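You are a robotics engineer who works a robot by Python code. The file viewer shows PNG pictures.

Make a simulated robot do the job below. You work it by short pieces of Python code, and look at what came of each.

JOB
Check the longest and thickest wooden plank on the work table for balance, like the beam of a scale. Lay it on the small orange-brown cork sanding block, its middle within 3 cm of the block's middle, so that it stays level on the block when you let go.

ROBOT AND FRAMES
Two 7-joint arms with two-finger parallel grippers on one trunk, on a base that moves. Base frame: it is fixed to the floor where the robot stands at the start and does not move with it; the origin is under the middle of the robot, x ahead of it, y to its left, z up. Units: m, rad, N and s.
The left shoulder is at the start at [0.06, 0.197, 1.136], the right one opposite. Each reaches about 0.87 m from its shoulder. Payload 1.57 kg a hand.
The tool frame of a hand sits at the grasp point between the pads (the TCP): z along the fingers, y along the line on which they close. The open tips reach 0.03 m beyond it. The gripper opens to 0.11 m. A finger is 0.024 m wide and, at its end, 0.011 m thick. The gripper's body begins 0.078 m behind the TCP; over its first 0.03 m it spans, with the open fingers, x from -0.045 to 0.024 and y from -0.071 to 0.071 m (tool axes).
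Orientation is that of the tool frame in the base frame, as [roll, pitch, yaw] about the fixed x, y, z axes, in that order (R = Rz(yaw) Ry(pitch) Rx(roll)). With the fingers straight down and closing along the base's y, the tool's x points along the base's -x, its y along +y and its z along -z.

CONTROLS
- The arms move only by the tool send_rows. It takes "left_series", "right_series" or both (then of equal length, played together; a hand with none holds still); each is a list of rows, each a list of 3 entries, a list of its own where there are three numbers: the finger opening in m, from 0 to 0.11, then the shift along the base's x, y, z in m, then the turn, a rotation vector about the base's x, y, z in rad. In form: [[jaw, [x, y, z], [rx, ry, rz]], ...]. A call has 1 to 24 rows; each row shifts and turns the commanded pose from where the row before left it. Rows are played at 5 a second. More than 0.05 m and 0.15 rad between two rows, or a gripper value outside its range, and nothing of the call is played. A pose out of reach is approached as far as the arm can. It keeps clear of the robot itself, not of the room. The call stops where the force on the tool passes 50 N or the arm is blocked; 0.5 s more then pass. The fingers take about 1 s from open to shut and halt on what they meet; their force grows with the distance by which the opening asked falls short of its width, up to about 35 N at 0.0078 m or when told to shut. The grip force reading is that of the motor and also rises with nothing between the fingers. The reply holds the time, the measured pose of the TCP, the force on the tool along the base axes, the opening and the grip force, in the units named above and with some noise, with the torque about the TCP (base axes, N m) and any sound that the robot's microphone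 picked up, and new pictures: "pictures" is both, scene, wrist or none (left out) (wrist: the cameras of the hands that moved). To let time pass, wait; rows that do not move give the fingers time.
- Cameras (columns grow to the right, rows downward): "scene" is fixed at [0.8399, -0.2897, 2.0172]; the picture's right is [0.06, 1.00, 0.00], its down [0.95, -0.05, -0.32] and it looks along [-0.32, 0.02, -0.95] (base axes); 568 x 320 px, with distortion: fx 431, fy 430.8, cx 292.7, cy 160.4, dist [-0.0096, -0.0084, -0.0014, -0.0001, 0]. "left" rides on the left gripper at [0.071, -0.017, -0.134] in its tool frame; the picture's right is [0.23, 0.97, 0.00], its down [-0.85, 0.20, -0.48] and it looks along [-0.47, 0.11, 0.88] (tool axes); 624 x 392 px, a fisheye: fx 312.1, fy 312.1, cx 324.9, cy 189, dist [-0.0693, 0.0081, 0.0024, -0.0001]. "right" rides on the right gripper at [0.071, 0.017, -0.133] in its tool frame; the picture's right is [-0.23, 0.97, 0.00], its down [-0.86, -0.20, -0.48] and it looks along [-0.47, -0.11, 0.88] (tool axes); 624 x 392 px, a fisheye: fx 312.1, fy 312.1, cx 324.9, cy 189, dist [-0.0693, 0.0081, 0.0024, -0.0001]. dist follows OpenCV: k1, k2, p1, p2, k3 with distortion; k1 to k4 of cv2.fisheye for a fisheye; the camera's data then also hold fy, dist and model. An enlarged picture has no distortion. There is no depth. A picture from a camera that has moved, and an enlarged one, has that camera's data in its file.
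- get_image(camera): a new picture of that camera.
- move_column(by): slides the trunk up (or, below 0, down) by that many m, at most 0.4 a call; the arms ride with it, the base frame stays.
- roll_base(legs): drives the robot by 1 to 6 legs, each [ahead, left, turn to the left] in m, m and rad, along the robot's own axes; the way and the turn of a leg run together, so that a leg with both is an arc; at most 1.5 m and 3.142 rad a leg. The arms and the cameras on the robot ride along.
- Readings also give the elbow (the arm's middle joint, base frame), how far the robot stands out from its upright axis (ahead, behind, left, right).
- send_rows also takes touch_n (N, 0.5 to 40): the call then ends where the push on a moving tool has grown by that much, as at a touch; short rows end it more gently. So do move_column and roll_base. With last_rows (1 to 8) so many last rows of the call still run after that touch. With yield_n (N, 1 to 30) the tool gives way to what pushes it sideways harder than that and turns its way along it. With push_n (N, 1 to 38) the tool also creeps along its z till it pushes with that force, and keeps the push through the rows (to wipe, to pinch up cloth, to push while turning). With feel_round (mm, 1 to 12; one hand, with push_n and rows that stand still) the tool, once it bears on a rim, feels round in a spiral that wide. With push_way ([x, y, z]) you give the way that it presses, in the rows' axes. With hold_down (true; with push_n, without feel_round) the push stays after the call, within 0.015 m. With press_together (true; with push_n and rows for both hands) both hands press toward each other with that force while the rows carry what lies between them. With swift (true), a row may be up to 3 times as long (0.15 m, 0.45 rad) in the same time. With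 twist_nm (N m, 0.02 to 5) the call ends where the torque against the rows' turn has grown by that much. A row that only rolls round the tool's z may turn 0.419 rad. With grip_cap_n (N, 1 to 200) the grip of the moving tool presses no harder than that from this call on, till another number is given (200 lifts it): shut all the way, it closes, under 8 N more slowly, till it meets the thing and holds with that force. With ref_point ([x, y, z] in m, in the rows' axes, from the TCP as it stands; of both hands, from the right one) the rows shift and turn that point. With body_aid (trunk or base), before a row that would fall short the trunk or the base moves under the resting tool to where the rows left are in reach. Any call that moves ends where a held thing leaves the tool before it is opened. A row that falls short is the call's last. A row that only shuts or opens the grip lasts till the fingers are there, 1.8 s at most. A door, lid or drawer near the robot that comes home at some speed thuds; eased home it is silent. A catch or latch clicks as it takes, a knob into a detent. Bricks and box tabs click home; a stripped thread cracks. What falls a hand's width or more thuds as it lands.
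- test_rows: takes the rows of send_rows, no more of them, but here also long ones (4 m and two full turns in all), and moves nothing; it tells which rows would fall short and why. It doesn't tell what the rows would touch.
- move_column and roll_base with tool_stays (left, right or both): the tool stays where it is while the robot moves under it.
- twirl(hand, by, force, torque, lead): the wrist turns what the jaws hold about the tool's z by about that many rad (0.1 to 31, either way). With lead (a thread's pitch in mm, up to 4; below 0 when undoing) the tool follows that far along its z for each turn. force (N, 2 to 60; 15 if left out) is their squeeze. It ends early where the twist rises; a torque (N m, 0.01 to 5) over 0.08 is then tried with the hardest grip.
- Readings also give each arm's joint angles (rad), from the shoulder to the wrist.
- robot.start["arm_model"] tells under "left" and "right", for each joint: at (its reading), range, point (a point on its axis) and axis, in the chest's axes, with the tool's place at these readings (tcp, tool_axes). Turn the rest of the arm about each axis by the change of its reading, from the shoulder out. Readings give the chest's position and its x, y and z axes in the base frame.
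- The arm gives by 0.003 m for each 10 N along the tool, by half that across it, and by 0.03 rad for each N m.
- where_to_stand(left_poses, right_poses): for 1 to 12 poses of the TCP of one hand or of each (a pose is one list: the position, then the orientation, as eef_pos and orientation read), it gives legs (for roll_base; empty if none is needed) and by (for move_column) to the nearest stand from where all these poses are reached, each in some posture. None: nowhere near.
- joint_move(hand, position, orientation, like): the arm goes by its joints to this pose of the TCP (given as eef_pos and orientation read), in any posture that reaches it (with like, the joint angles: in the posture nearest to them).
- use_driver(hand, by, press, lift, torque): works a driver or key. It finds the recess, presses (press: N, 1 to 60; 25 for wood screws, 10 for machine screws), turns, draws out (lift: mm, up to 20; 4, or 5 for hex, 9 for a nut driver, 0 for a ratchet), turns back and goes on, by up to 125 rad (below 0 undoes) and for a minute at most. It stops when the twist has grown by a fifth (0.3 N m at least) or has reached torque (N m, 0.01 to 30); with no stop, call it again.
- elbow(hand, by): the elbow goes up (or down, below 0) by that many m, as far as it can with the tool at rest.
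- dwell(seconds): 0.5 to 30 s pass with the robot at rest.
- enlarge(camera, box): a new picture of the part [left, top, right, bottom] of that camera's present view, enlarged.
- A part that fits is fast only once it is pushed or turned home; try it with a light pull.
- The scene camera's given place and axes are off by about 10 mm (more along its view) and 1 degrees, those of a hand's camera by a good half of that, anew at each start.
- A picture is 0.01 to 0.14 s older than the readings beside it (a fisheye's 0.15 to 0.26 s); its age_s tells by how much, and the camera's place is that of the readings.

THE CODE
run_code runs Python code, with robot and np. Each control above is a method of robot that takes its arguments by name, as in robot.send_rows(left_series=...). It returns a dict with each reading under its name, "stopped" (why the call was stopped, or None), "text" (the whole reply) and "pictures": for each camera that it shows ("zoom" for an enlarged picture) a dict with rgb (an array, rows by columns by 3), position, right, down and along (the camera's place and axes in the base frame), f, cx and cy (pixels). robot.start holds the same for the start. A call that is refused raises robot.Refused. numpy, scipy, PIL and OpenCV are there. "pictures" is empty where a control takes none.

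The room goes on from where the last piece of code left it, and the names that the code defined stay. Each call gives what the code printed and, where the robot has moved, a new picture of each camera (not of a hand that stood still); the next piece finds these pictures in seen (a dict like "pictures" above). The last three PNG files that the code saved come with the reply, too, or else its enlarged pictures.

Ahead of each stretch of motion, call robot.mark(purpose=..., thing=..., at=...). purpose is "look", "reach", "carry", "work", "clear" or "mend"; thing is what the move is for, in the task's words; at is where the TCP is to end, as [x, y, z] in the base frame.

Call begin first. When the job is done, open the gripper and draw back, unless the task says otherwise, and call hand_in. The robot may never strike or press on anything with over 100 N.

Request:
begin()

```text
The code runs in /workdir/runs/start0.
time: 0.0
left_eef_pos: [0.4494, 0.0064, 0.9986]
left_orientation: [-3.142, -0.002, -3.141]
left_force: [0.6, 0.2, -0.5]
left_moment: [-0.04, 0.0, 0.0]
left_grip_width: 0.1102
left_gripper_force: 0.1
left_joint angles: [-0.339, 0.442, 0.145, 1.778, -0.077, 0.925, 0.517]
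left_elbow: [0.2133, 0.1406, 1.403]
right_eef_pos: [0.3313, -0.3997, 1.0609]
right_orientation: [-3.141, -0.001, -3.141]
right_force: [-0.3, -0.6, -0.8]
right_moment: [-0.01, 0.02, 0.03]
right_grip_width: 0.1098
right_gripper_force: 0.1
right_joint angles: [0.611, 0.072, -0.033, 2.073, 0.003, 0.997, -0.646]
right_elbow: [0.1063, -0.2314, 1.4411]
trunk travel left (down, up): [-0.631, 0.359]
robot x, y, heading: [-0.0006, 0.0001, -0.001]
stands out: [0.504, 0.29, 0.281, 0.471]
chest position: [0.0013, -0.0018, 1.1348]
chest axes: [[1.0, 0.0, -0.0017], [0.0, 1.0, 0.0012], [0.0017, -0.0012, 1.0]]
at 0 s; pictures: scene, right, left
```

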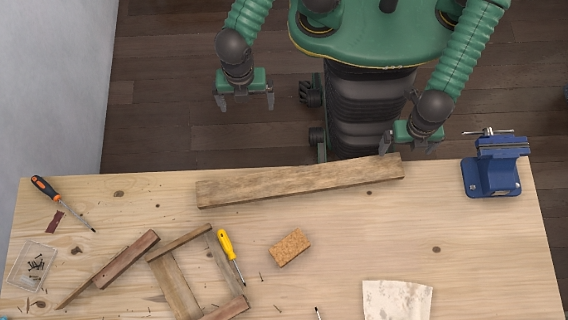

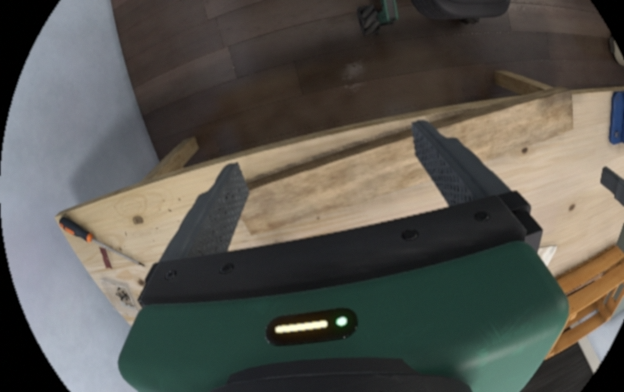

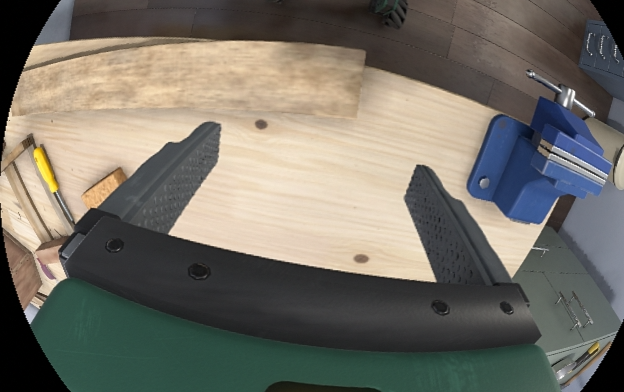

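```python
import numpy as np, cv2
from PIL import Image
S=robot.start
print(S.keys())
for k,p in S['pictures'].items():
    print(k,{a:(b if a!='rgb' else b.shape) for a,b in p.items()})
print(S['arm_model'])
r=robot.enlarge(camera='scene',box=[130,130,450,320])
z=r['pictures']['zoom'];print({a:(b if a!='rgb' else b.shape) for a,b in z.items()})
Image.fromarray(z['rgb']).save('z1.png')
Image.fromarray(S['pictures']['scene']['rgb']).resize((1704,960),Image.LANCZOS).save('sc.png')
```

```text
dict_keys(['stopped', 'text', 'time', 'left_eef_pos', 'left_orientation', 'left_force', 'left_moment', 'left_grip_width', 'left_gripper_force', 'left_joint angles', 'left_elbow', 'right_eef_pos', 'right_orientation', 'right_force', 'right_moment', 'right_grip_width', 'right_gripper_force', 'right_joint angles', 'right_elbow', 'trunk travel left (down, up)', 'robot x, y, heading', 'stands out', 'chest position', 'chest axes', 'pictures', 'arm_model'])
scene {'position': array([ 0.8399, -0.2897,  2.0172]), 'right': array([0.056 , 0.9984, 0.    ]), 'down': array([ 0.9459, -0.0531, -0.3201]), 'along': array([-0.3196,  0.0179, -0.9474]), 'f': 431.0, 'cx': 292.7, 'cy': 160.4, 'fy': 430.8, 'dist': array([-0.0096, -0.0084, -0.0014, -0.0001,  0.    ]), 'model': 'radial', 'age_s': 0.034, 'rgb': (320, 568, 3)}
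right {'position': array([ 0.2611, -0.3855,  1.1913]), 'right': array([0.2282, 0.9737, 0.0012]), 'down': array([ 0.856 , -0.2012,  0.4763]), 'along': array([ 0.4639, -0.1077, -0.8793]), 'f': 312.1, 'cx': 324.9, 'cy': 189.0, 'fy': 312.1, 'dist': array([-0.0693,  0.0081,  0.0024, -0.0001]), 'model': 'fisheye', 'age_s': 0.215, 'rgb': (392, 624, 3)}
left {'position': array([ 0.3794, -0.0106,  1.1338]), 'right': array([-0.227 ,  0.9739,  0.0011]), 'down': array([0.8556, 0.1989, 0.4778]), 'along': array([ 0.4651,  0.1095, -0.8785]), 'f': 312.1, 'cx': 324.9, 'cy': 189.0, 'fy': 312.1, 'dist': array([-0.0693,  0.0081,  0.0024, -0.0001]), 'model': 'fisheye', 'age_s': 0.236, 'rgb': (392, 624, 3)}
{'left': {'at': [-0.33877, 0.44157, 0.14521, 1.77884, -0.07662, 0.92555, 0.51592], 'range': [[-2.25147, 2.25147], [-0.31416, 2.70526], [-2.56563, 2.56563], [0.03491, 2.56563], [-2.86234, 2.86234], [-2.00713, 2.00713], [-3.00197, 3.00197]], 'point': [[0.0582, 0.1985, -0.0992], [0.058, 0.1986, 0.0008], [0.0955, 0.1854, 0.0852], [0.211, 0.1394, 0.267], [0.2997, 0.0921, 0.236], [0.4462, 0.0089, 0.1101], [0.4464, 0.0087, 0.0401]], 'axis': [[-0.0017, 0.0012, 1.0], [0.3324, 0.9431, -0.0006], [-0.4015, 0.1409, -0.905], [0.4523, 0.8897, -0.0621], [-0.6962, 0.3958, 0.5988], [0.4936, 0.8697, -0.0009], [-0.0024, 0.0024, 1.0]], 'slides': [False, False, False, False, False, False, False], 'tcp': [0.4468, 0.0083, -0.1329], 'tool_axes': [[-1.0, 0.0003, -0.0024], [0.0003, 1.0, -0.0024], [0.0024, -0.0024, -1.0]]}, 'right': {'at': [0.61104, 0.07156, -0.03316, 2.07328, 0.00332, 0.99606, -0.64595], 'range': [[-2.25147, 2.25147], [-0.31416, 2.70526], [-2.56563, 2.56563], [0.03491, 2.56563], [-2.86234, 2.86234], [-2.00713, 2.00713], [-3.00197, 3.00197]], 'point': [[0.0582, -0.1959, -0.0987], [0.058, -0.1958, 0.0013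], [0.0633, -0.1995, 0.0943], [0.104, -0.2294, 0.3087], [0.1859, -0.291, 0.285], [0.3272, -0.3974, 0.1711], [0.3274, -0.3975, 0.1011]], 'axis': [[0.0017, -0.0012, -1.0], [0.5737, 0.8191, 0.0], [0.0568, -0.0398, 0.9976], [0.6004, 0.7997, -0.0023], [0.6717, -0.5059, -0.5411], [0.6018, 0.7986, 0.0004], [0.0026, -0.0014, -1.0]], 'slides': [False, False, False, False, False, False, False], 'tcp': [0.3278, -0.3977, -0.0719], 'tool_axes': [[-1.0, -0.0001, -0.0026], [-0.0001, 1.0, -0.0014], [0.0026, -0.0014, -1.0]]}}
{'position': array([ 0.8399, -0.2897,  2.0172]), 'right': array([0.056 , 0.9984, 0.    ]), 'down': array([ 0.9459, -0.0531, -0.3201]), 'along': array([-0.3196,  0.0179, -0.9474]), 'f': 720.1, 'cx': 288.4, 'cy': 50.7, 'age_s': 0.034, 'rgb': (319, 568, 3)}
at 0 s; pictures: z1.png, sc.png
```

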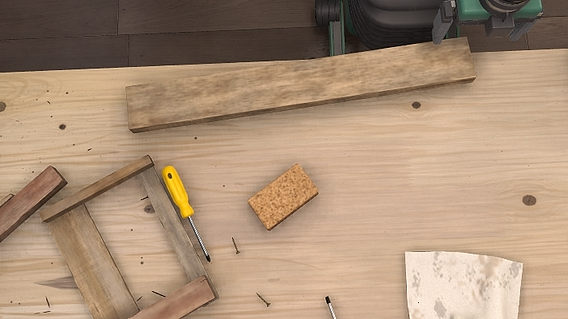

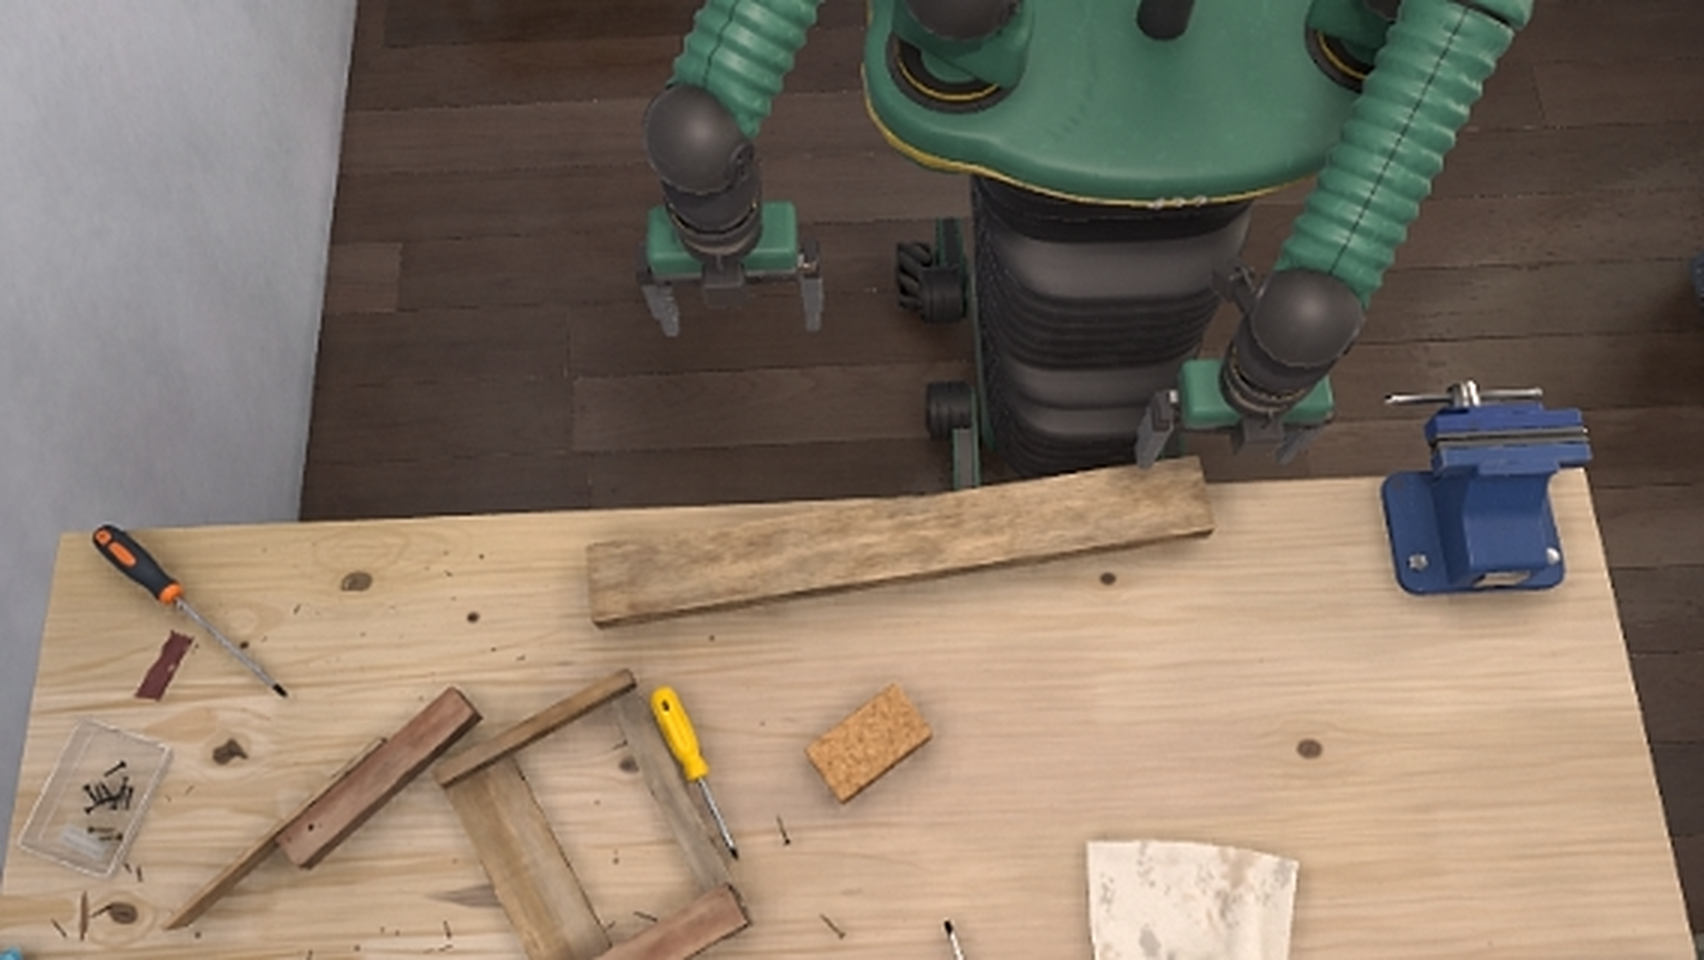

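```python
def ray(p,u,v):
    if p.get('model')=='fisheye':
        K=np.array([[p['f'],0,p['cx']],[0,p['fy'],p['cy']],[0,0,1.]])
        x,y=cv2.fisheye.undistortPoints(np.array([[[u,v]]],float),K,np.array(p['dist'],float))[0,0]
    elif p.get('model')=='radial':
        K=np.array([[p['f'],0,p['cx']],[0,p['fy'],p['cy']],[0,0,1.]])
        x,y=cv2.undistortPoints(np.array([[[u,v]]],float),K,np.array(p['dist'],float))[0,0]
    else:
        x=(u-p['cx'])/p['f'];y=(v-p['cy'])/p['f']
    d=np.array(p['right'])*x+np.array(p['down'])*y+np.array(p['along'])
    return np.array(p['position'],float),d/np.linalg.norm(d)
def proj(p,X):
    d=np.array(X,float)-p['position']
    c=np.array([d@p['right'],d@p['down'],d@p['along']])
    if p.get('model')=='fisheye':
        K=np.array([[p['f'],0,p['cx']],[0,p['fy'],p['cy']],[0,0,1.]])
        return cv2.fisheye.projectPoints(c.reshape(1,1,3),np.zeros(3),np.zeros(3),K,np.array(p['dist'],float))[0][0,0]
    if p.get('model')=='radial':
        K=np.array([[p['f'],0,p['cx']],[0,p['fy'],p['cy']],[0,0,1.]])
        return cv2.projectPoints(c.reshape(1,1,3),np.zeros(3),np.zeros(3),K,np.array(p['dist'],float))[0][0,0]
    return np.array([p['cx']+p['f']*c[0]/c[2],p['cy']+p['f']*c[1]/c[2]])
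def onz(p,u,v,z):
    o,d=ray(p,u,v);return o+d*(z-o[2])/d[2]
def tri(*rs):
    A=np.zeros((3,3));b=np.zeros(3)
    for o,d in rs:
        M=np.eye(3)-np.outer(d,d);A+=M;b+=M@o
    X=np.linalg.solve(A,b)
    return X,[np.linalg.norm(np.cross(X-o,d)) for o,d in rs]
np.set_printoptions(precision=4,suppress=True)
Z={}
def zoom(name,cam,box,sc=2):
    z=robot.enlarge(camera=cam,box=box)['pictures']['zoom'];Z[name]=z
    im=Image.fromarray(z['rgb']);im=im.resize((im.width*sc,im.height*sc),Image.LANCZOS);im.save(name+'.png')
    print(name,{a:(b if a!='rgb' else b.shape) for a,b in z.items()})
    return z
zoom('sblock','scene',[243,222,338,276])
zoom('sR','scene',[340,145,435,199])
zoom('sL','scene',[170,165,265,219]);
```

```text
sblock {'position': array([ 0.8399, -0.2897,  2.0172]), 'right': array([0.056 , 0.9984, 0.    ]), 'down': array([ 0.9459, -0.0531, -0.3201]), 'along': array([-0.3196,  0.0179, -0.9474]), 'f': 2537.1, 'cx': 296.9, 'cy': -363.2, 'age_s': 0.034, 'rgb': (319, 568, 3)}
sR {'position': array([ 0.8399, -0.2897,  2.0172]), 'right': array([0.056 , 0.9984, 0.    ]), 'down': array([ 0.9459, -0.0531, -0.3201]), 'along': array([-0.3196,  0.0179, -0.9474]), 'f': 2541.0, 'cx': -275.6, 'cy': 90.6, 'age_s': 0.034, 'rgb': (319, 568, 3)}
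sL {'position': array([ 0.8399, -0.2897,  2.0172]), 'right': array([0.056 , 0.9984, 0.    ]), 'down': array([ 0.9459, -0.0531, -0.3201]), 'along': array([-0.3196,  0.0179, -0.9474]), 'f': 2537.1, 'cx': 727.1, 'cy': -27.0, 'age_s': 0.034, 'rgb': (319, 568, 3)}
at 0 s; pictures: sblock.png, sR.png, sL.png
```

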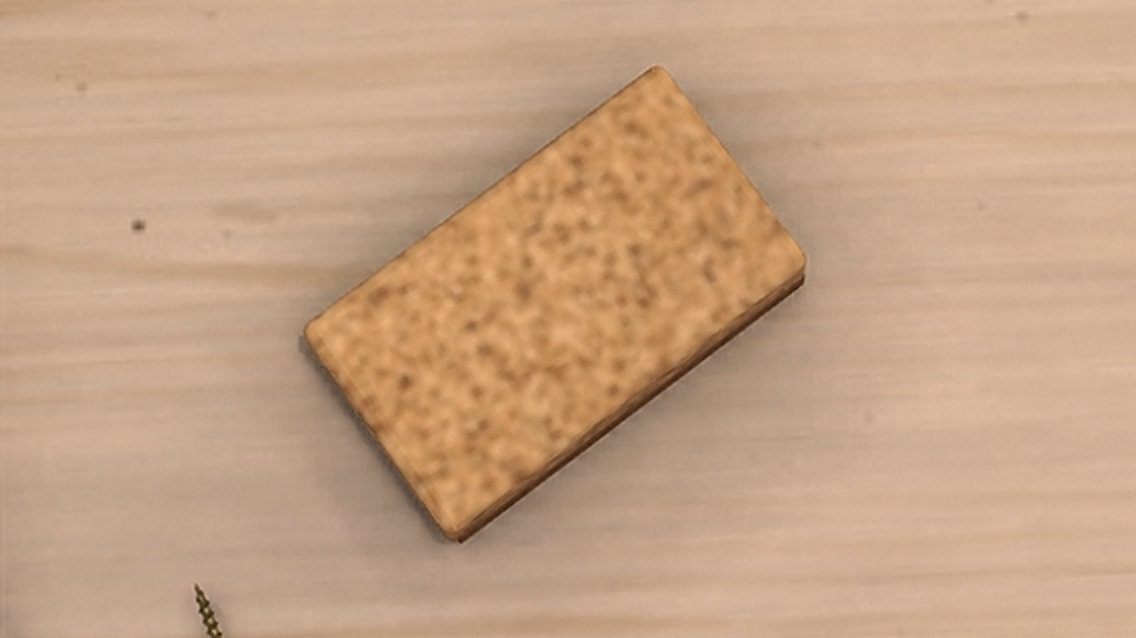

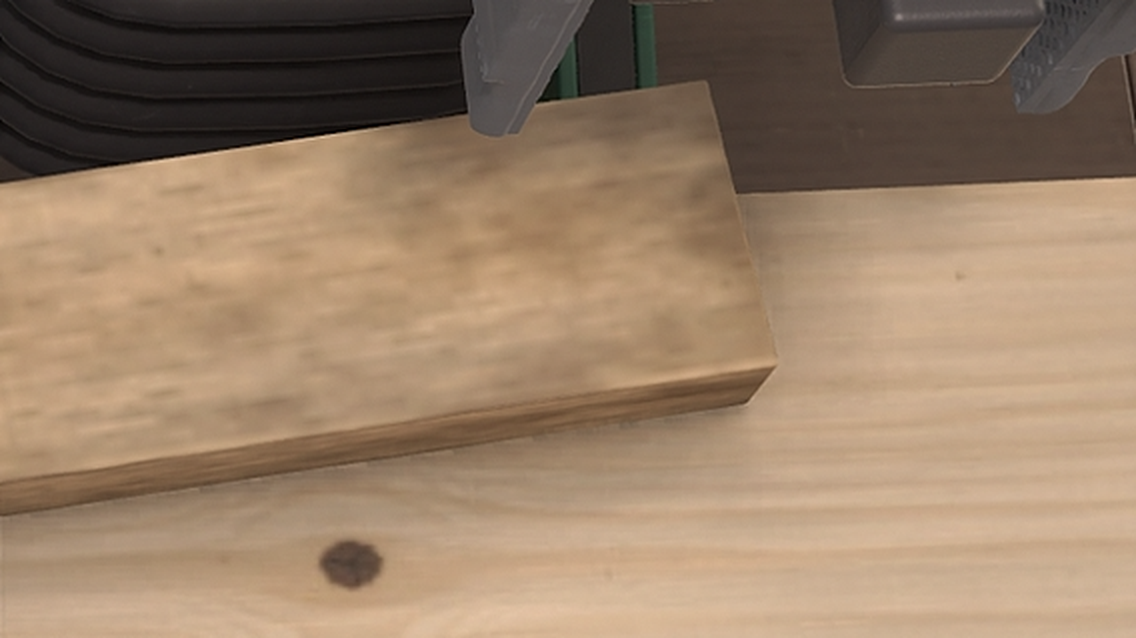

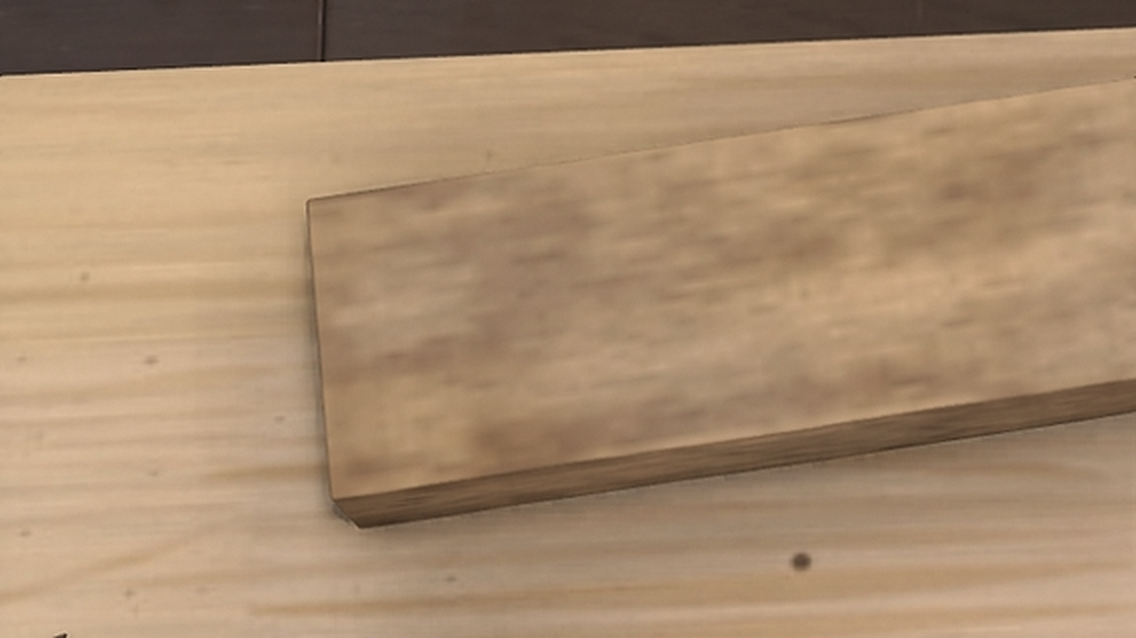

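```python
P0=S['pictures']
for k in ['left','right']:
    Image.fromarray(P0[k]['rgb']).resize((624*3,392*3),Image.LANCZOS).save(k+'.png')
zoom('lblock','left',[20,130,180,230]);
```

```text
lblock {'position': array([ 0.3794, -0.0106,  1.1338]), 'right': array([-0.227 ,  0.9739,  0.0011]), 'down': array([0.8556, 0.1989, 0.4778]), 'along': array([ 0.4651,  0.1095, -0.8785]), 'f': 495.9, 'cx': 876.7, 'cy': 338.7, 'age_s': 0.236, 'rgb': (624, 624, 3)}
at 0 s; pictures: left.png, right.png, lblock.png
```

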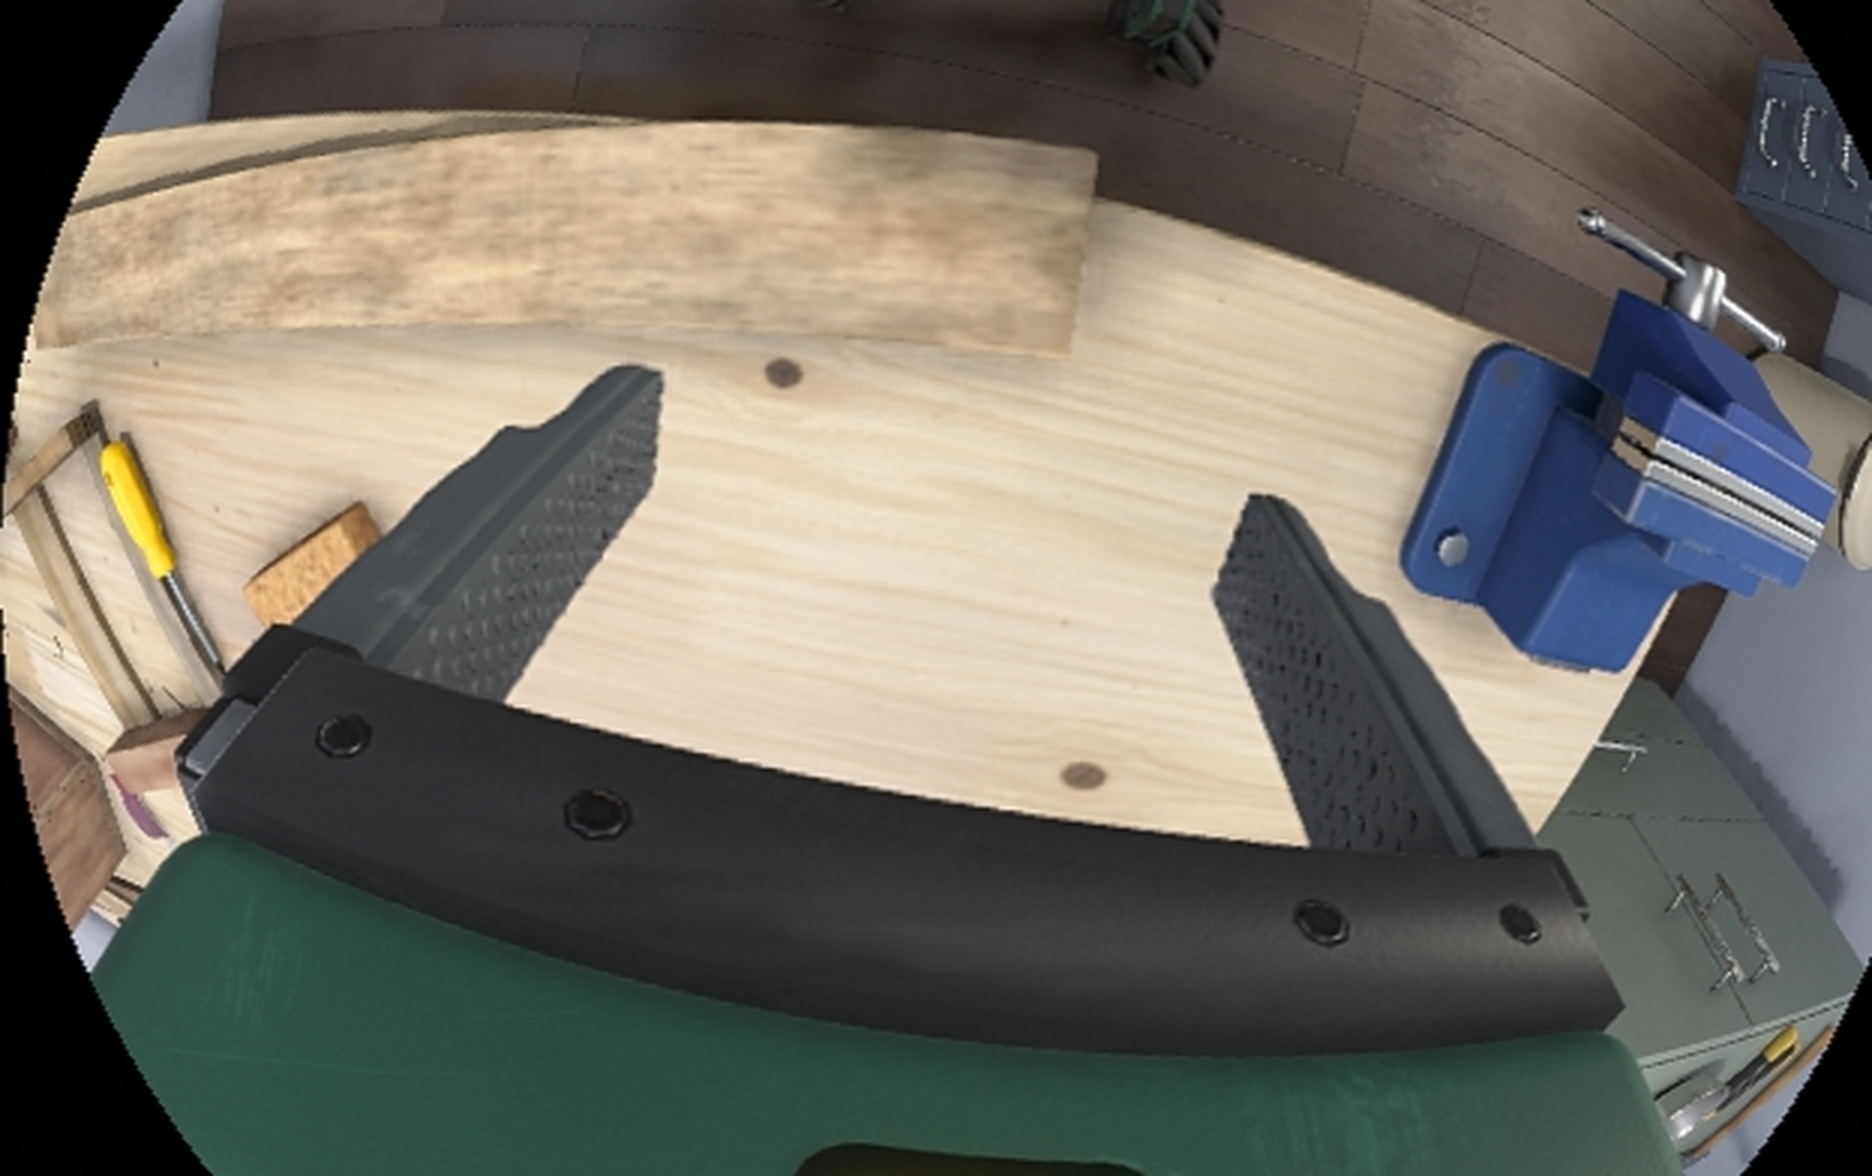

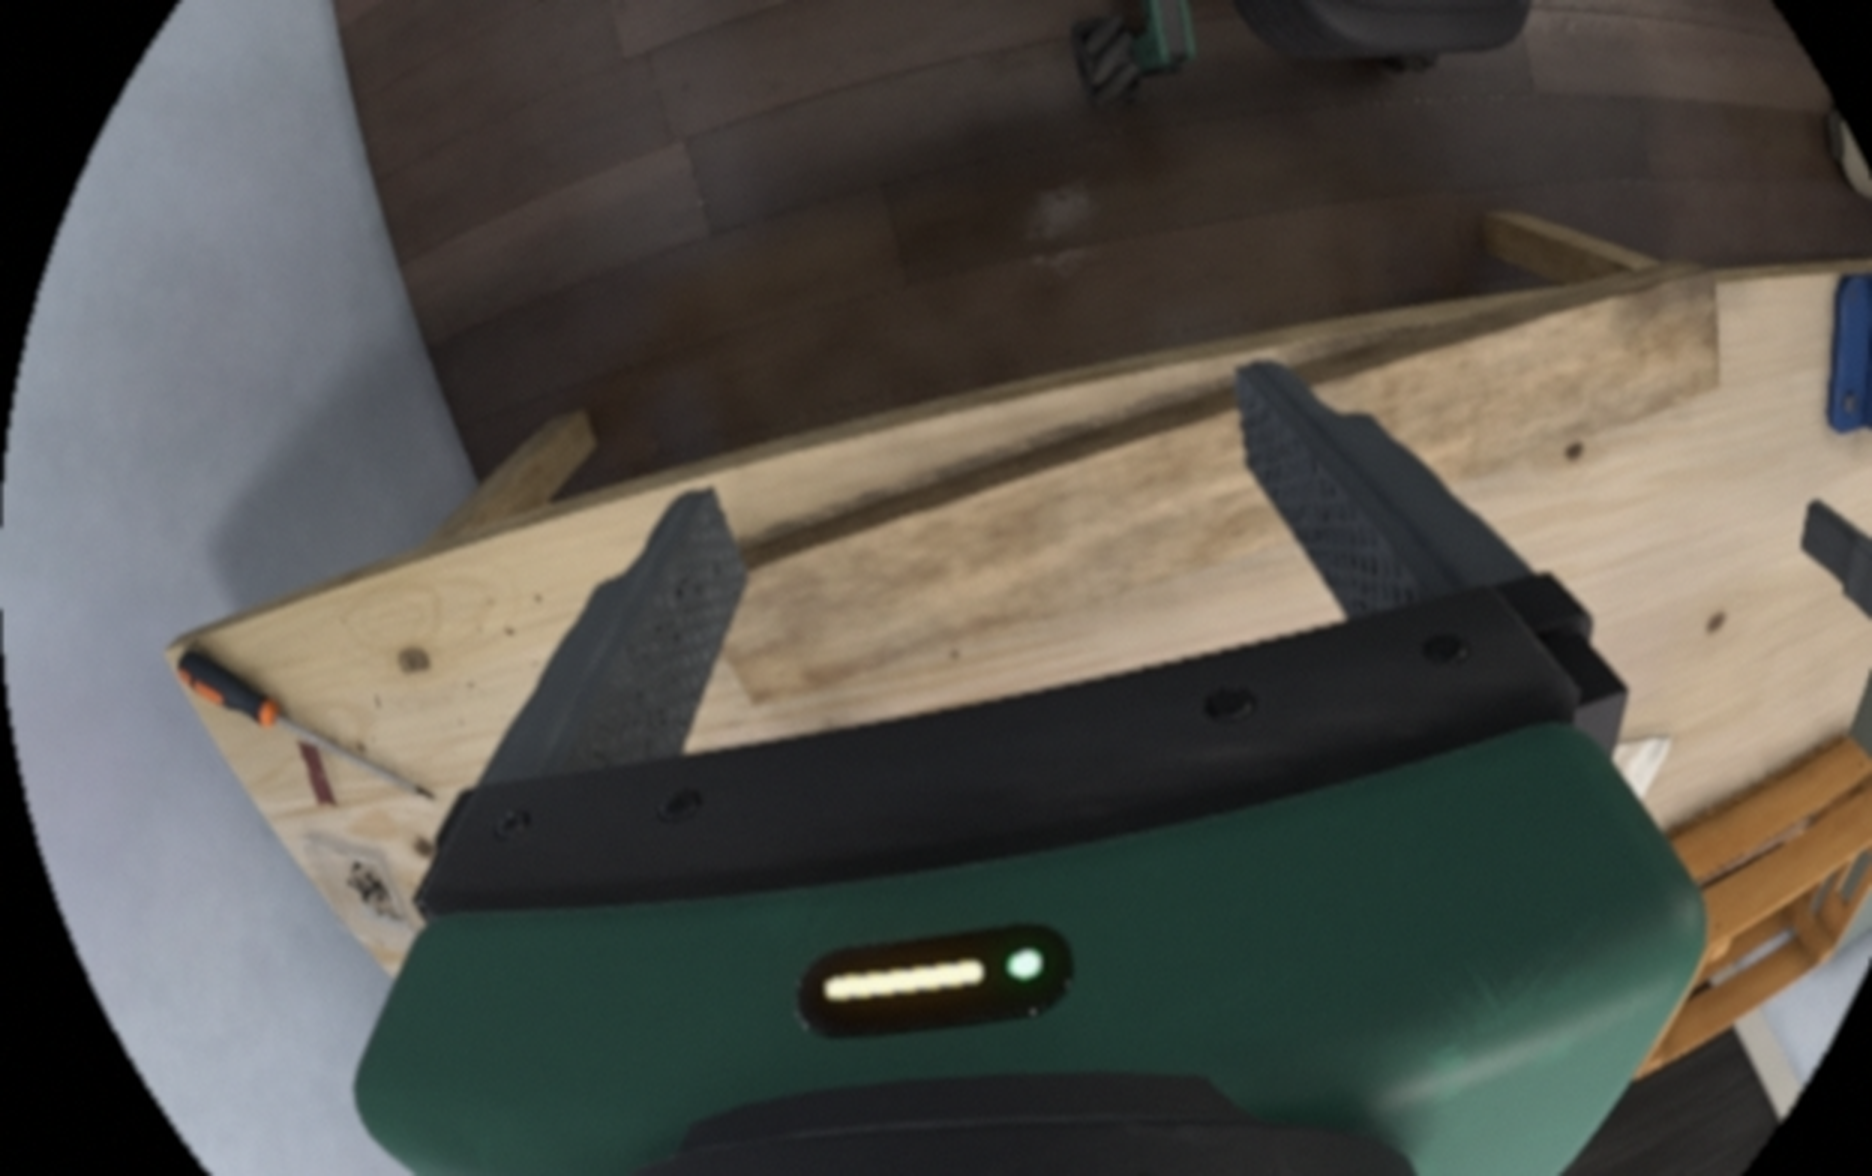

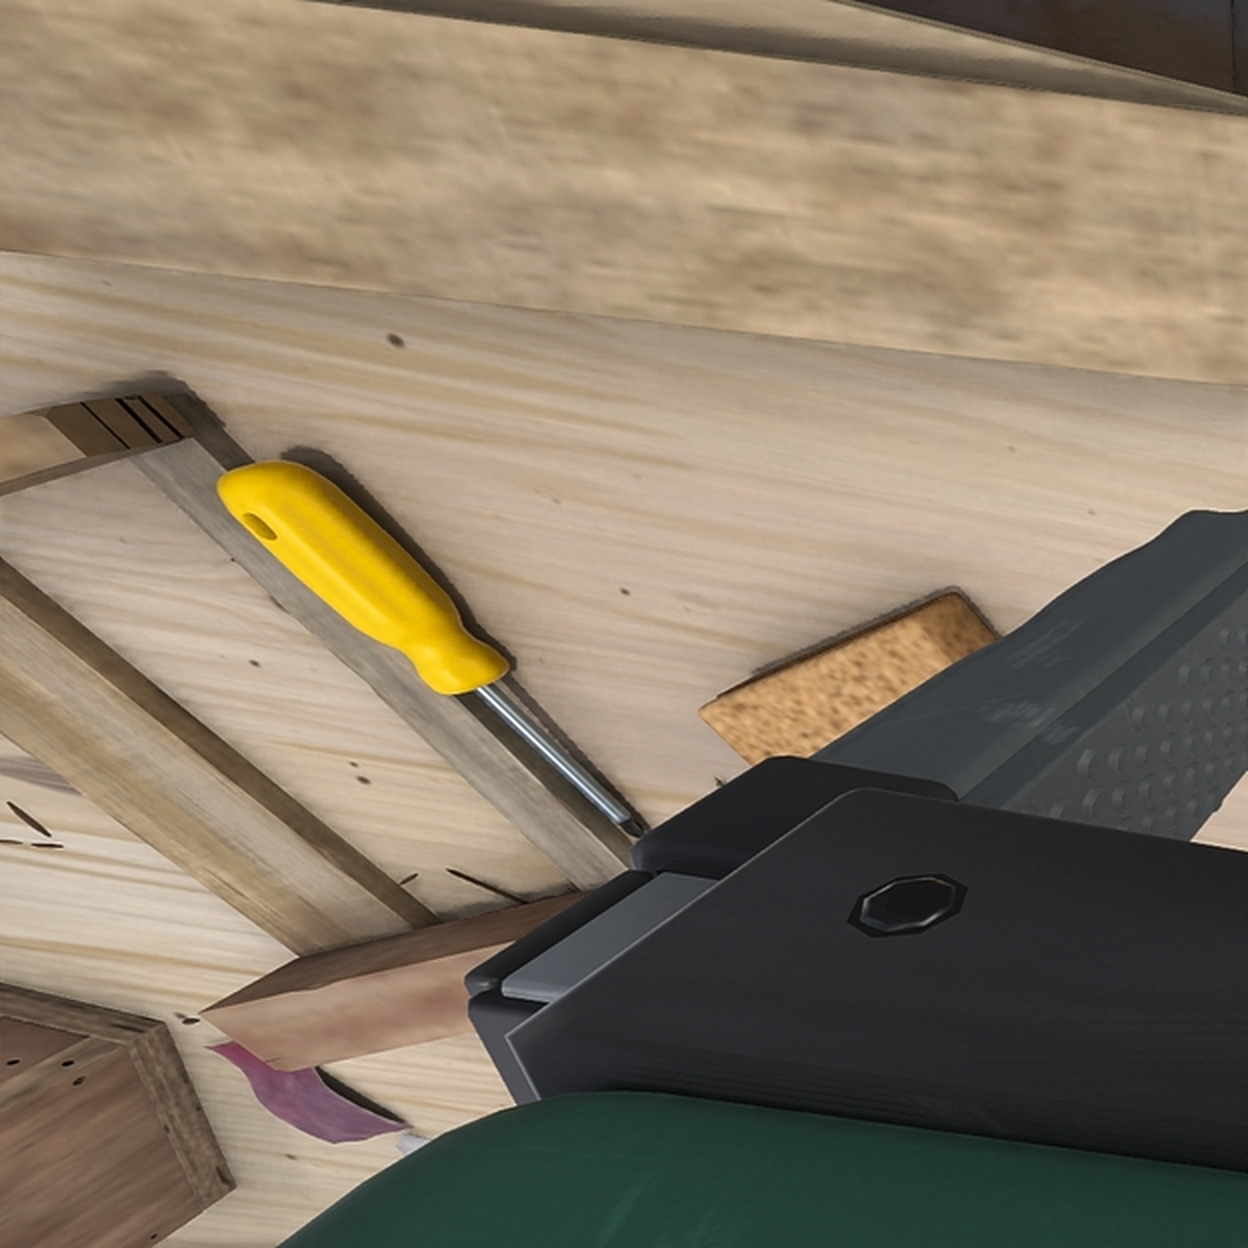

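```python
zoom('lR','left',[240,30,400,140]);
zoom('rL','right',[110,160,340,260]);
zoom('rR','right',[480,70,610,220]);
```

```text
lR {'position': array([ 0.3794, -0.0106,  1.1338]), 'right': array([-0.227 ,  0.9739,  0.0011]), 'down': array([0.8556, 0.1989, 0.4778]), 'along': array([ 0.4651,  0.1095, -0.8785]), 'f': 1050.9, 'cx': 332.2, 'cy': 706.2, 'age_s': 0.236, 'rgb': (624, 624, 3)}
rL {'position': array([ 0.2611, -0.3855,  1.1913]), 'right': array([0.2282, 0.9737, 0.0012]), 'down': array([ 0.856 , -0.2012,  0.4763]), 'along': array([ 0.4639, -0.1077, -0.8793]), 'f': 665.1, 'cx': 590.9, 'cy': 253.1, 'age_s': 0.215, 'rgb': (624, 624, 3)}
rR {'position': array([ 0.2611, -0.3855,  1.1913]), 'right': array([0.2282, 0.9737, 0.0012]), 'down': array([ 0.856 , -0.2012,  0.4763]), 'along': array([ 0.4639, -0.1077, -0.8793]), 'f': 576.9, 'cx': -321.1, 'cy': 463.1, 'age_s': 0.215, 'rgb': (624, 624, 3)}
at 0 s; pictures: lR.png, rL.png, rR.png
```

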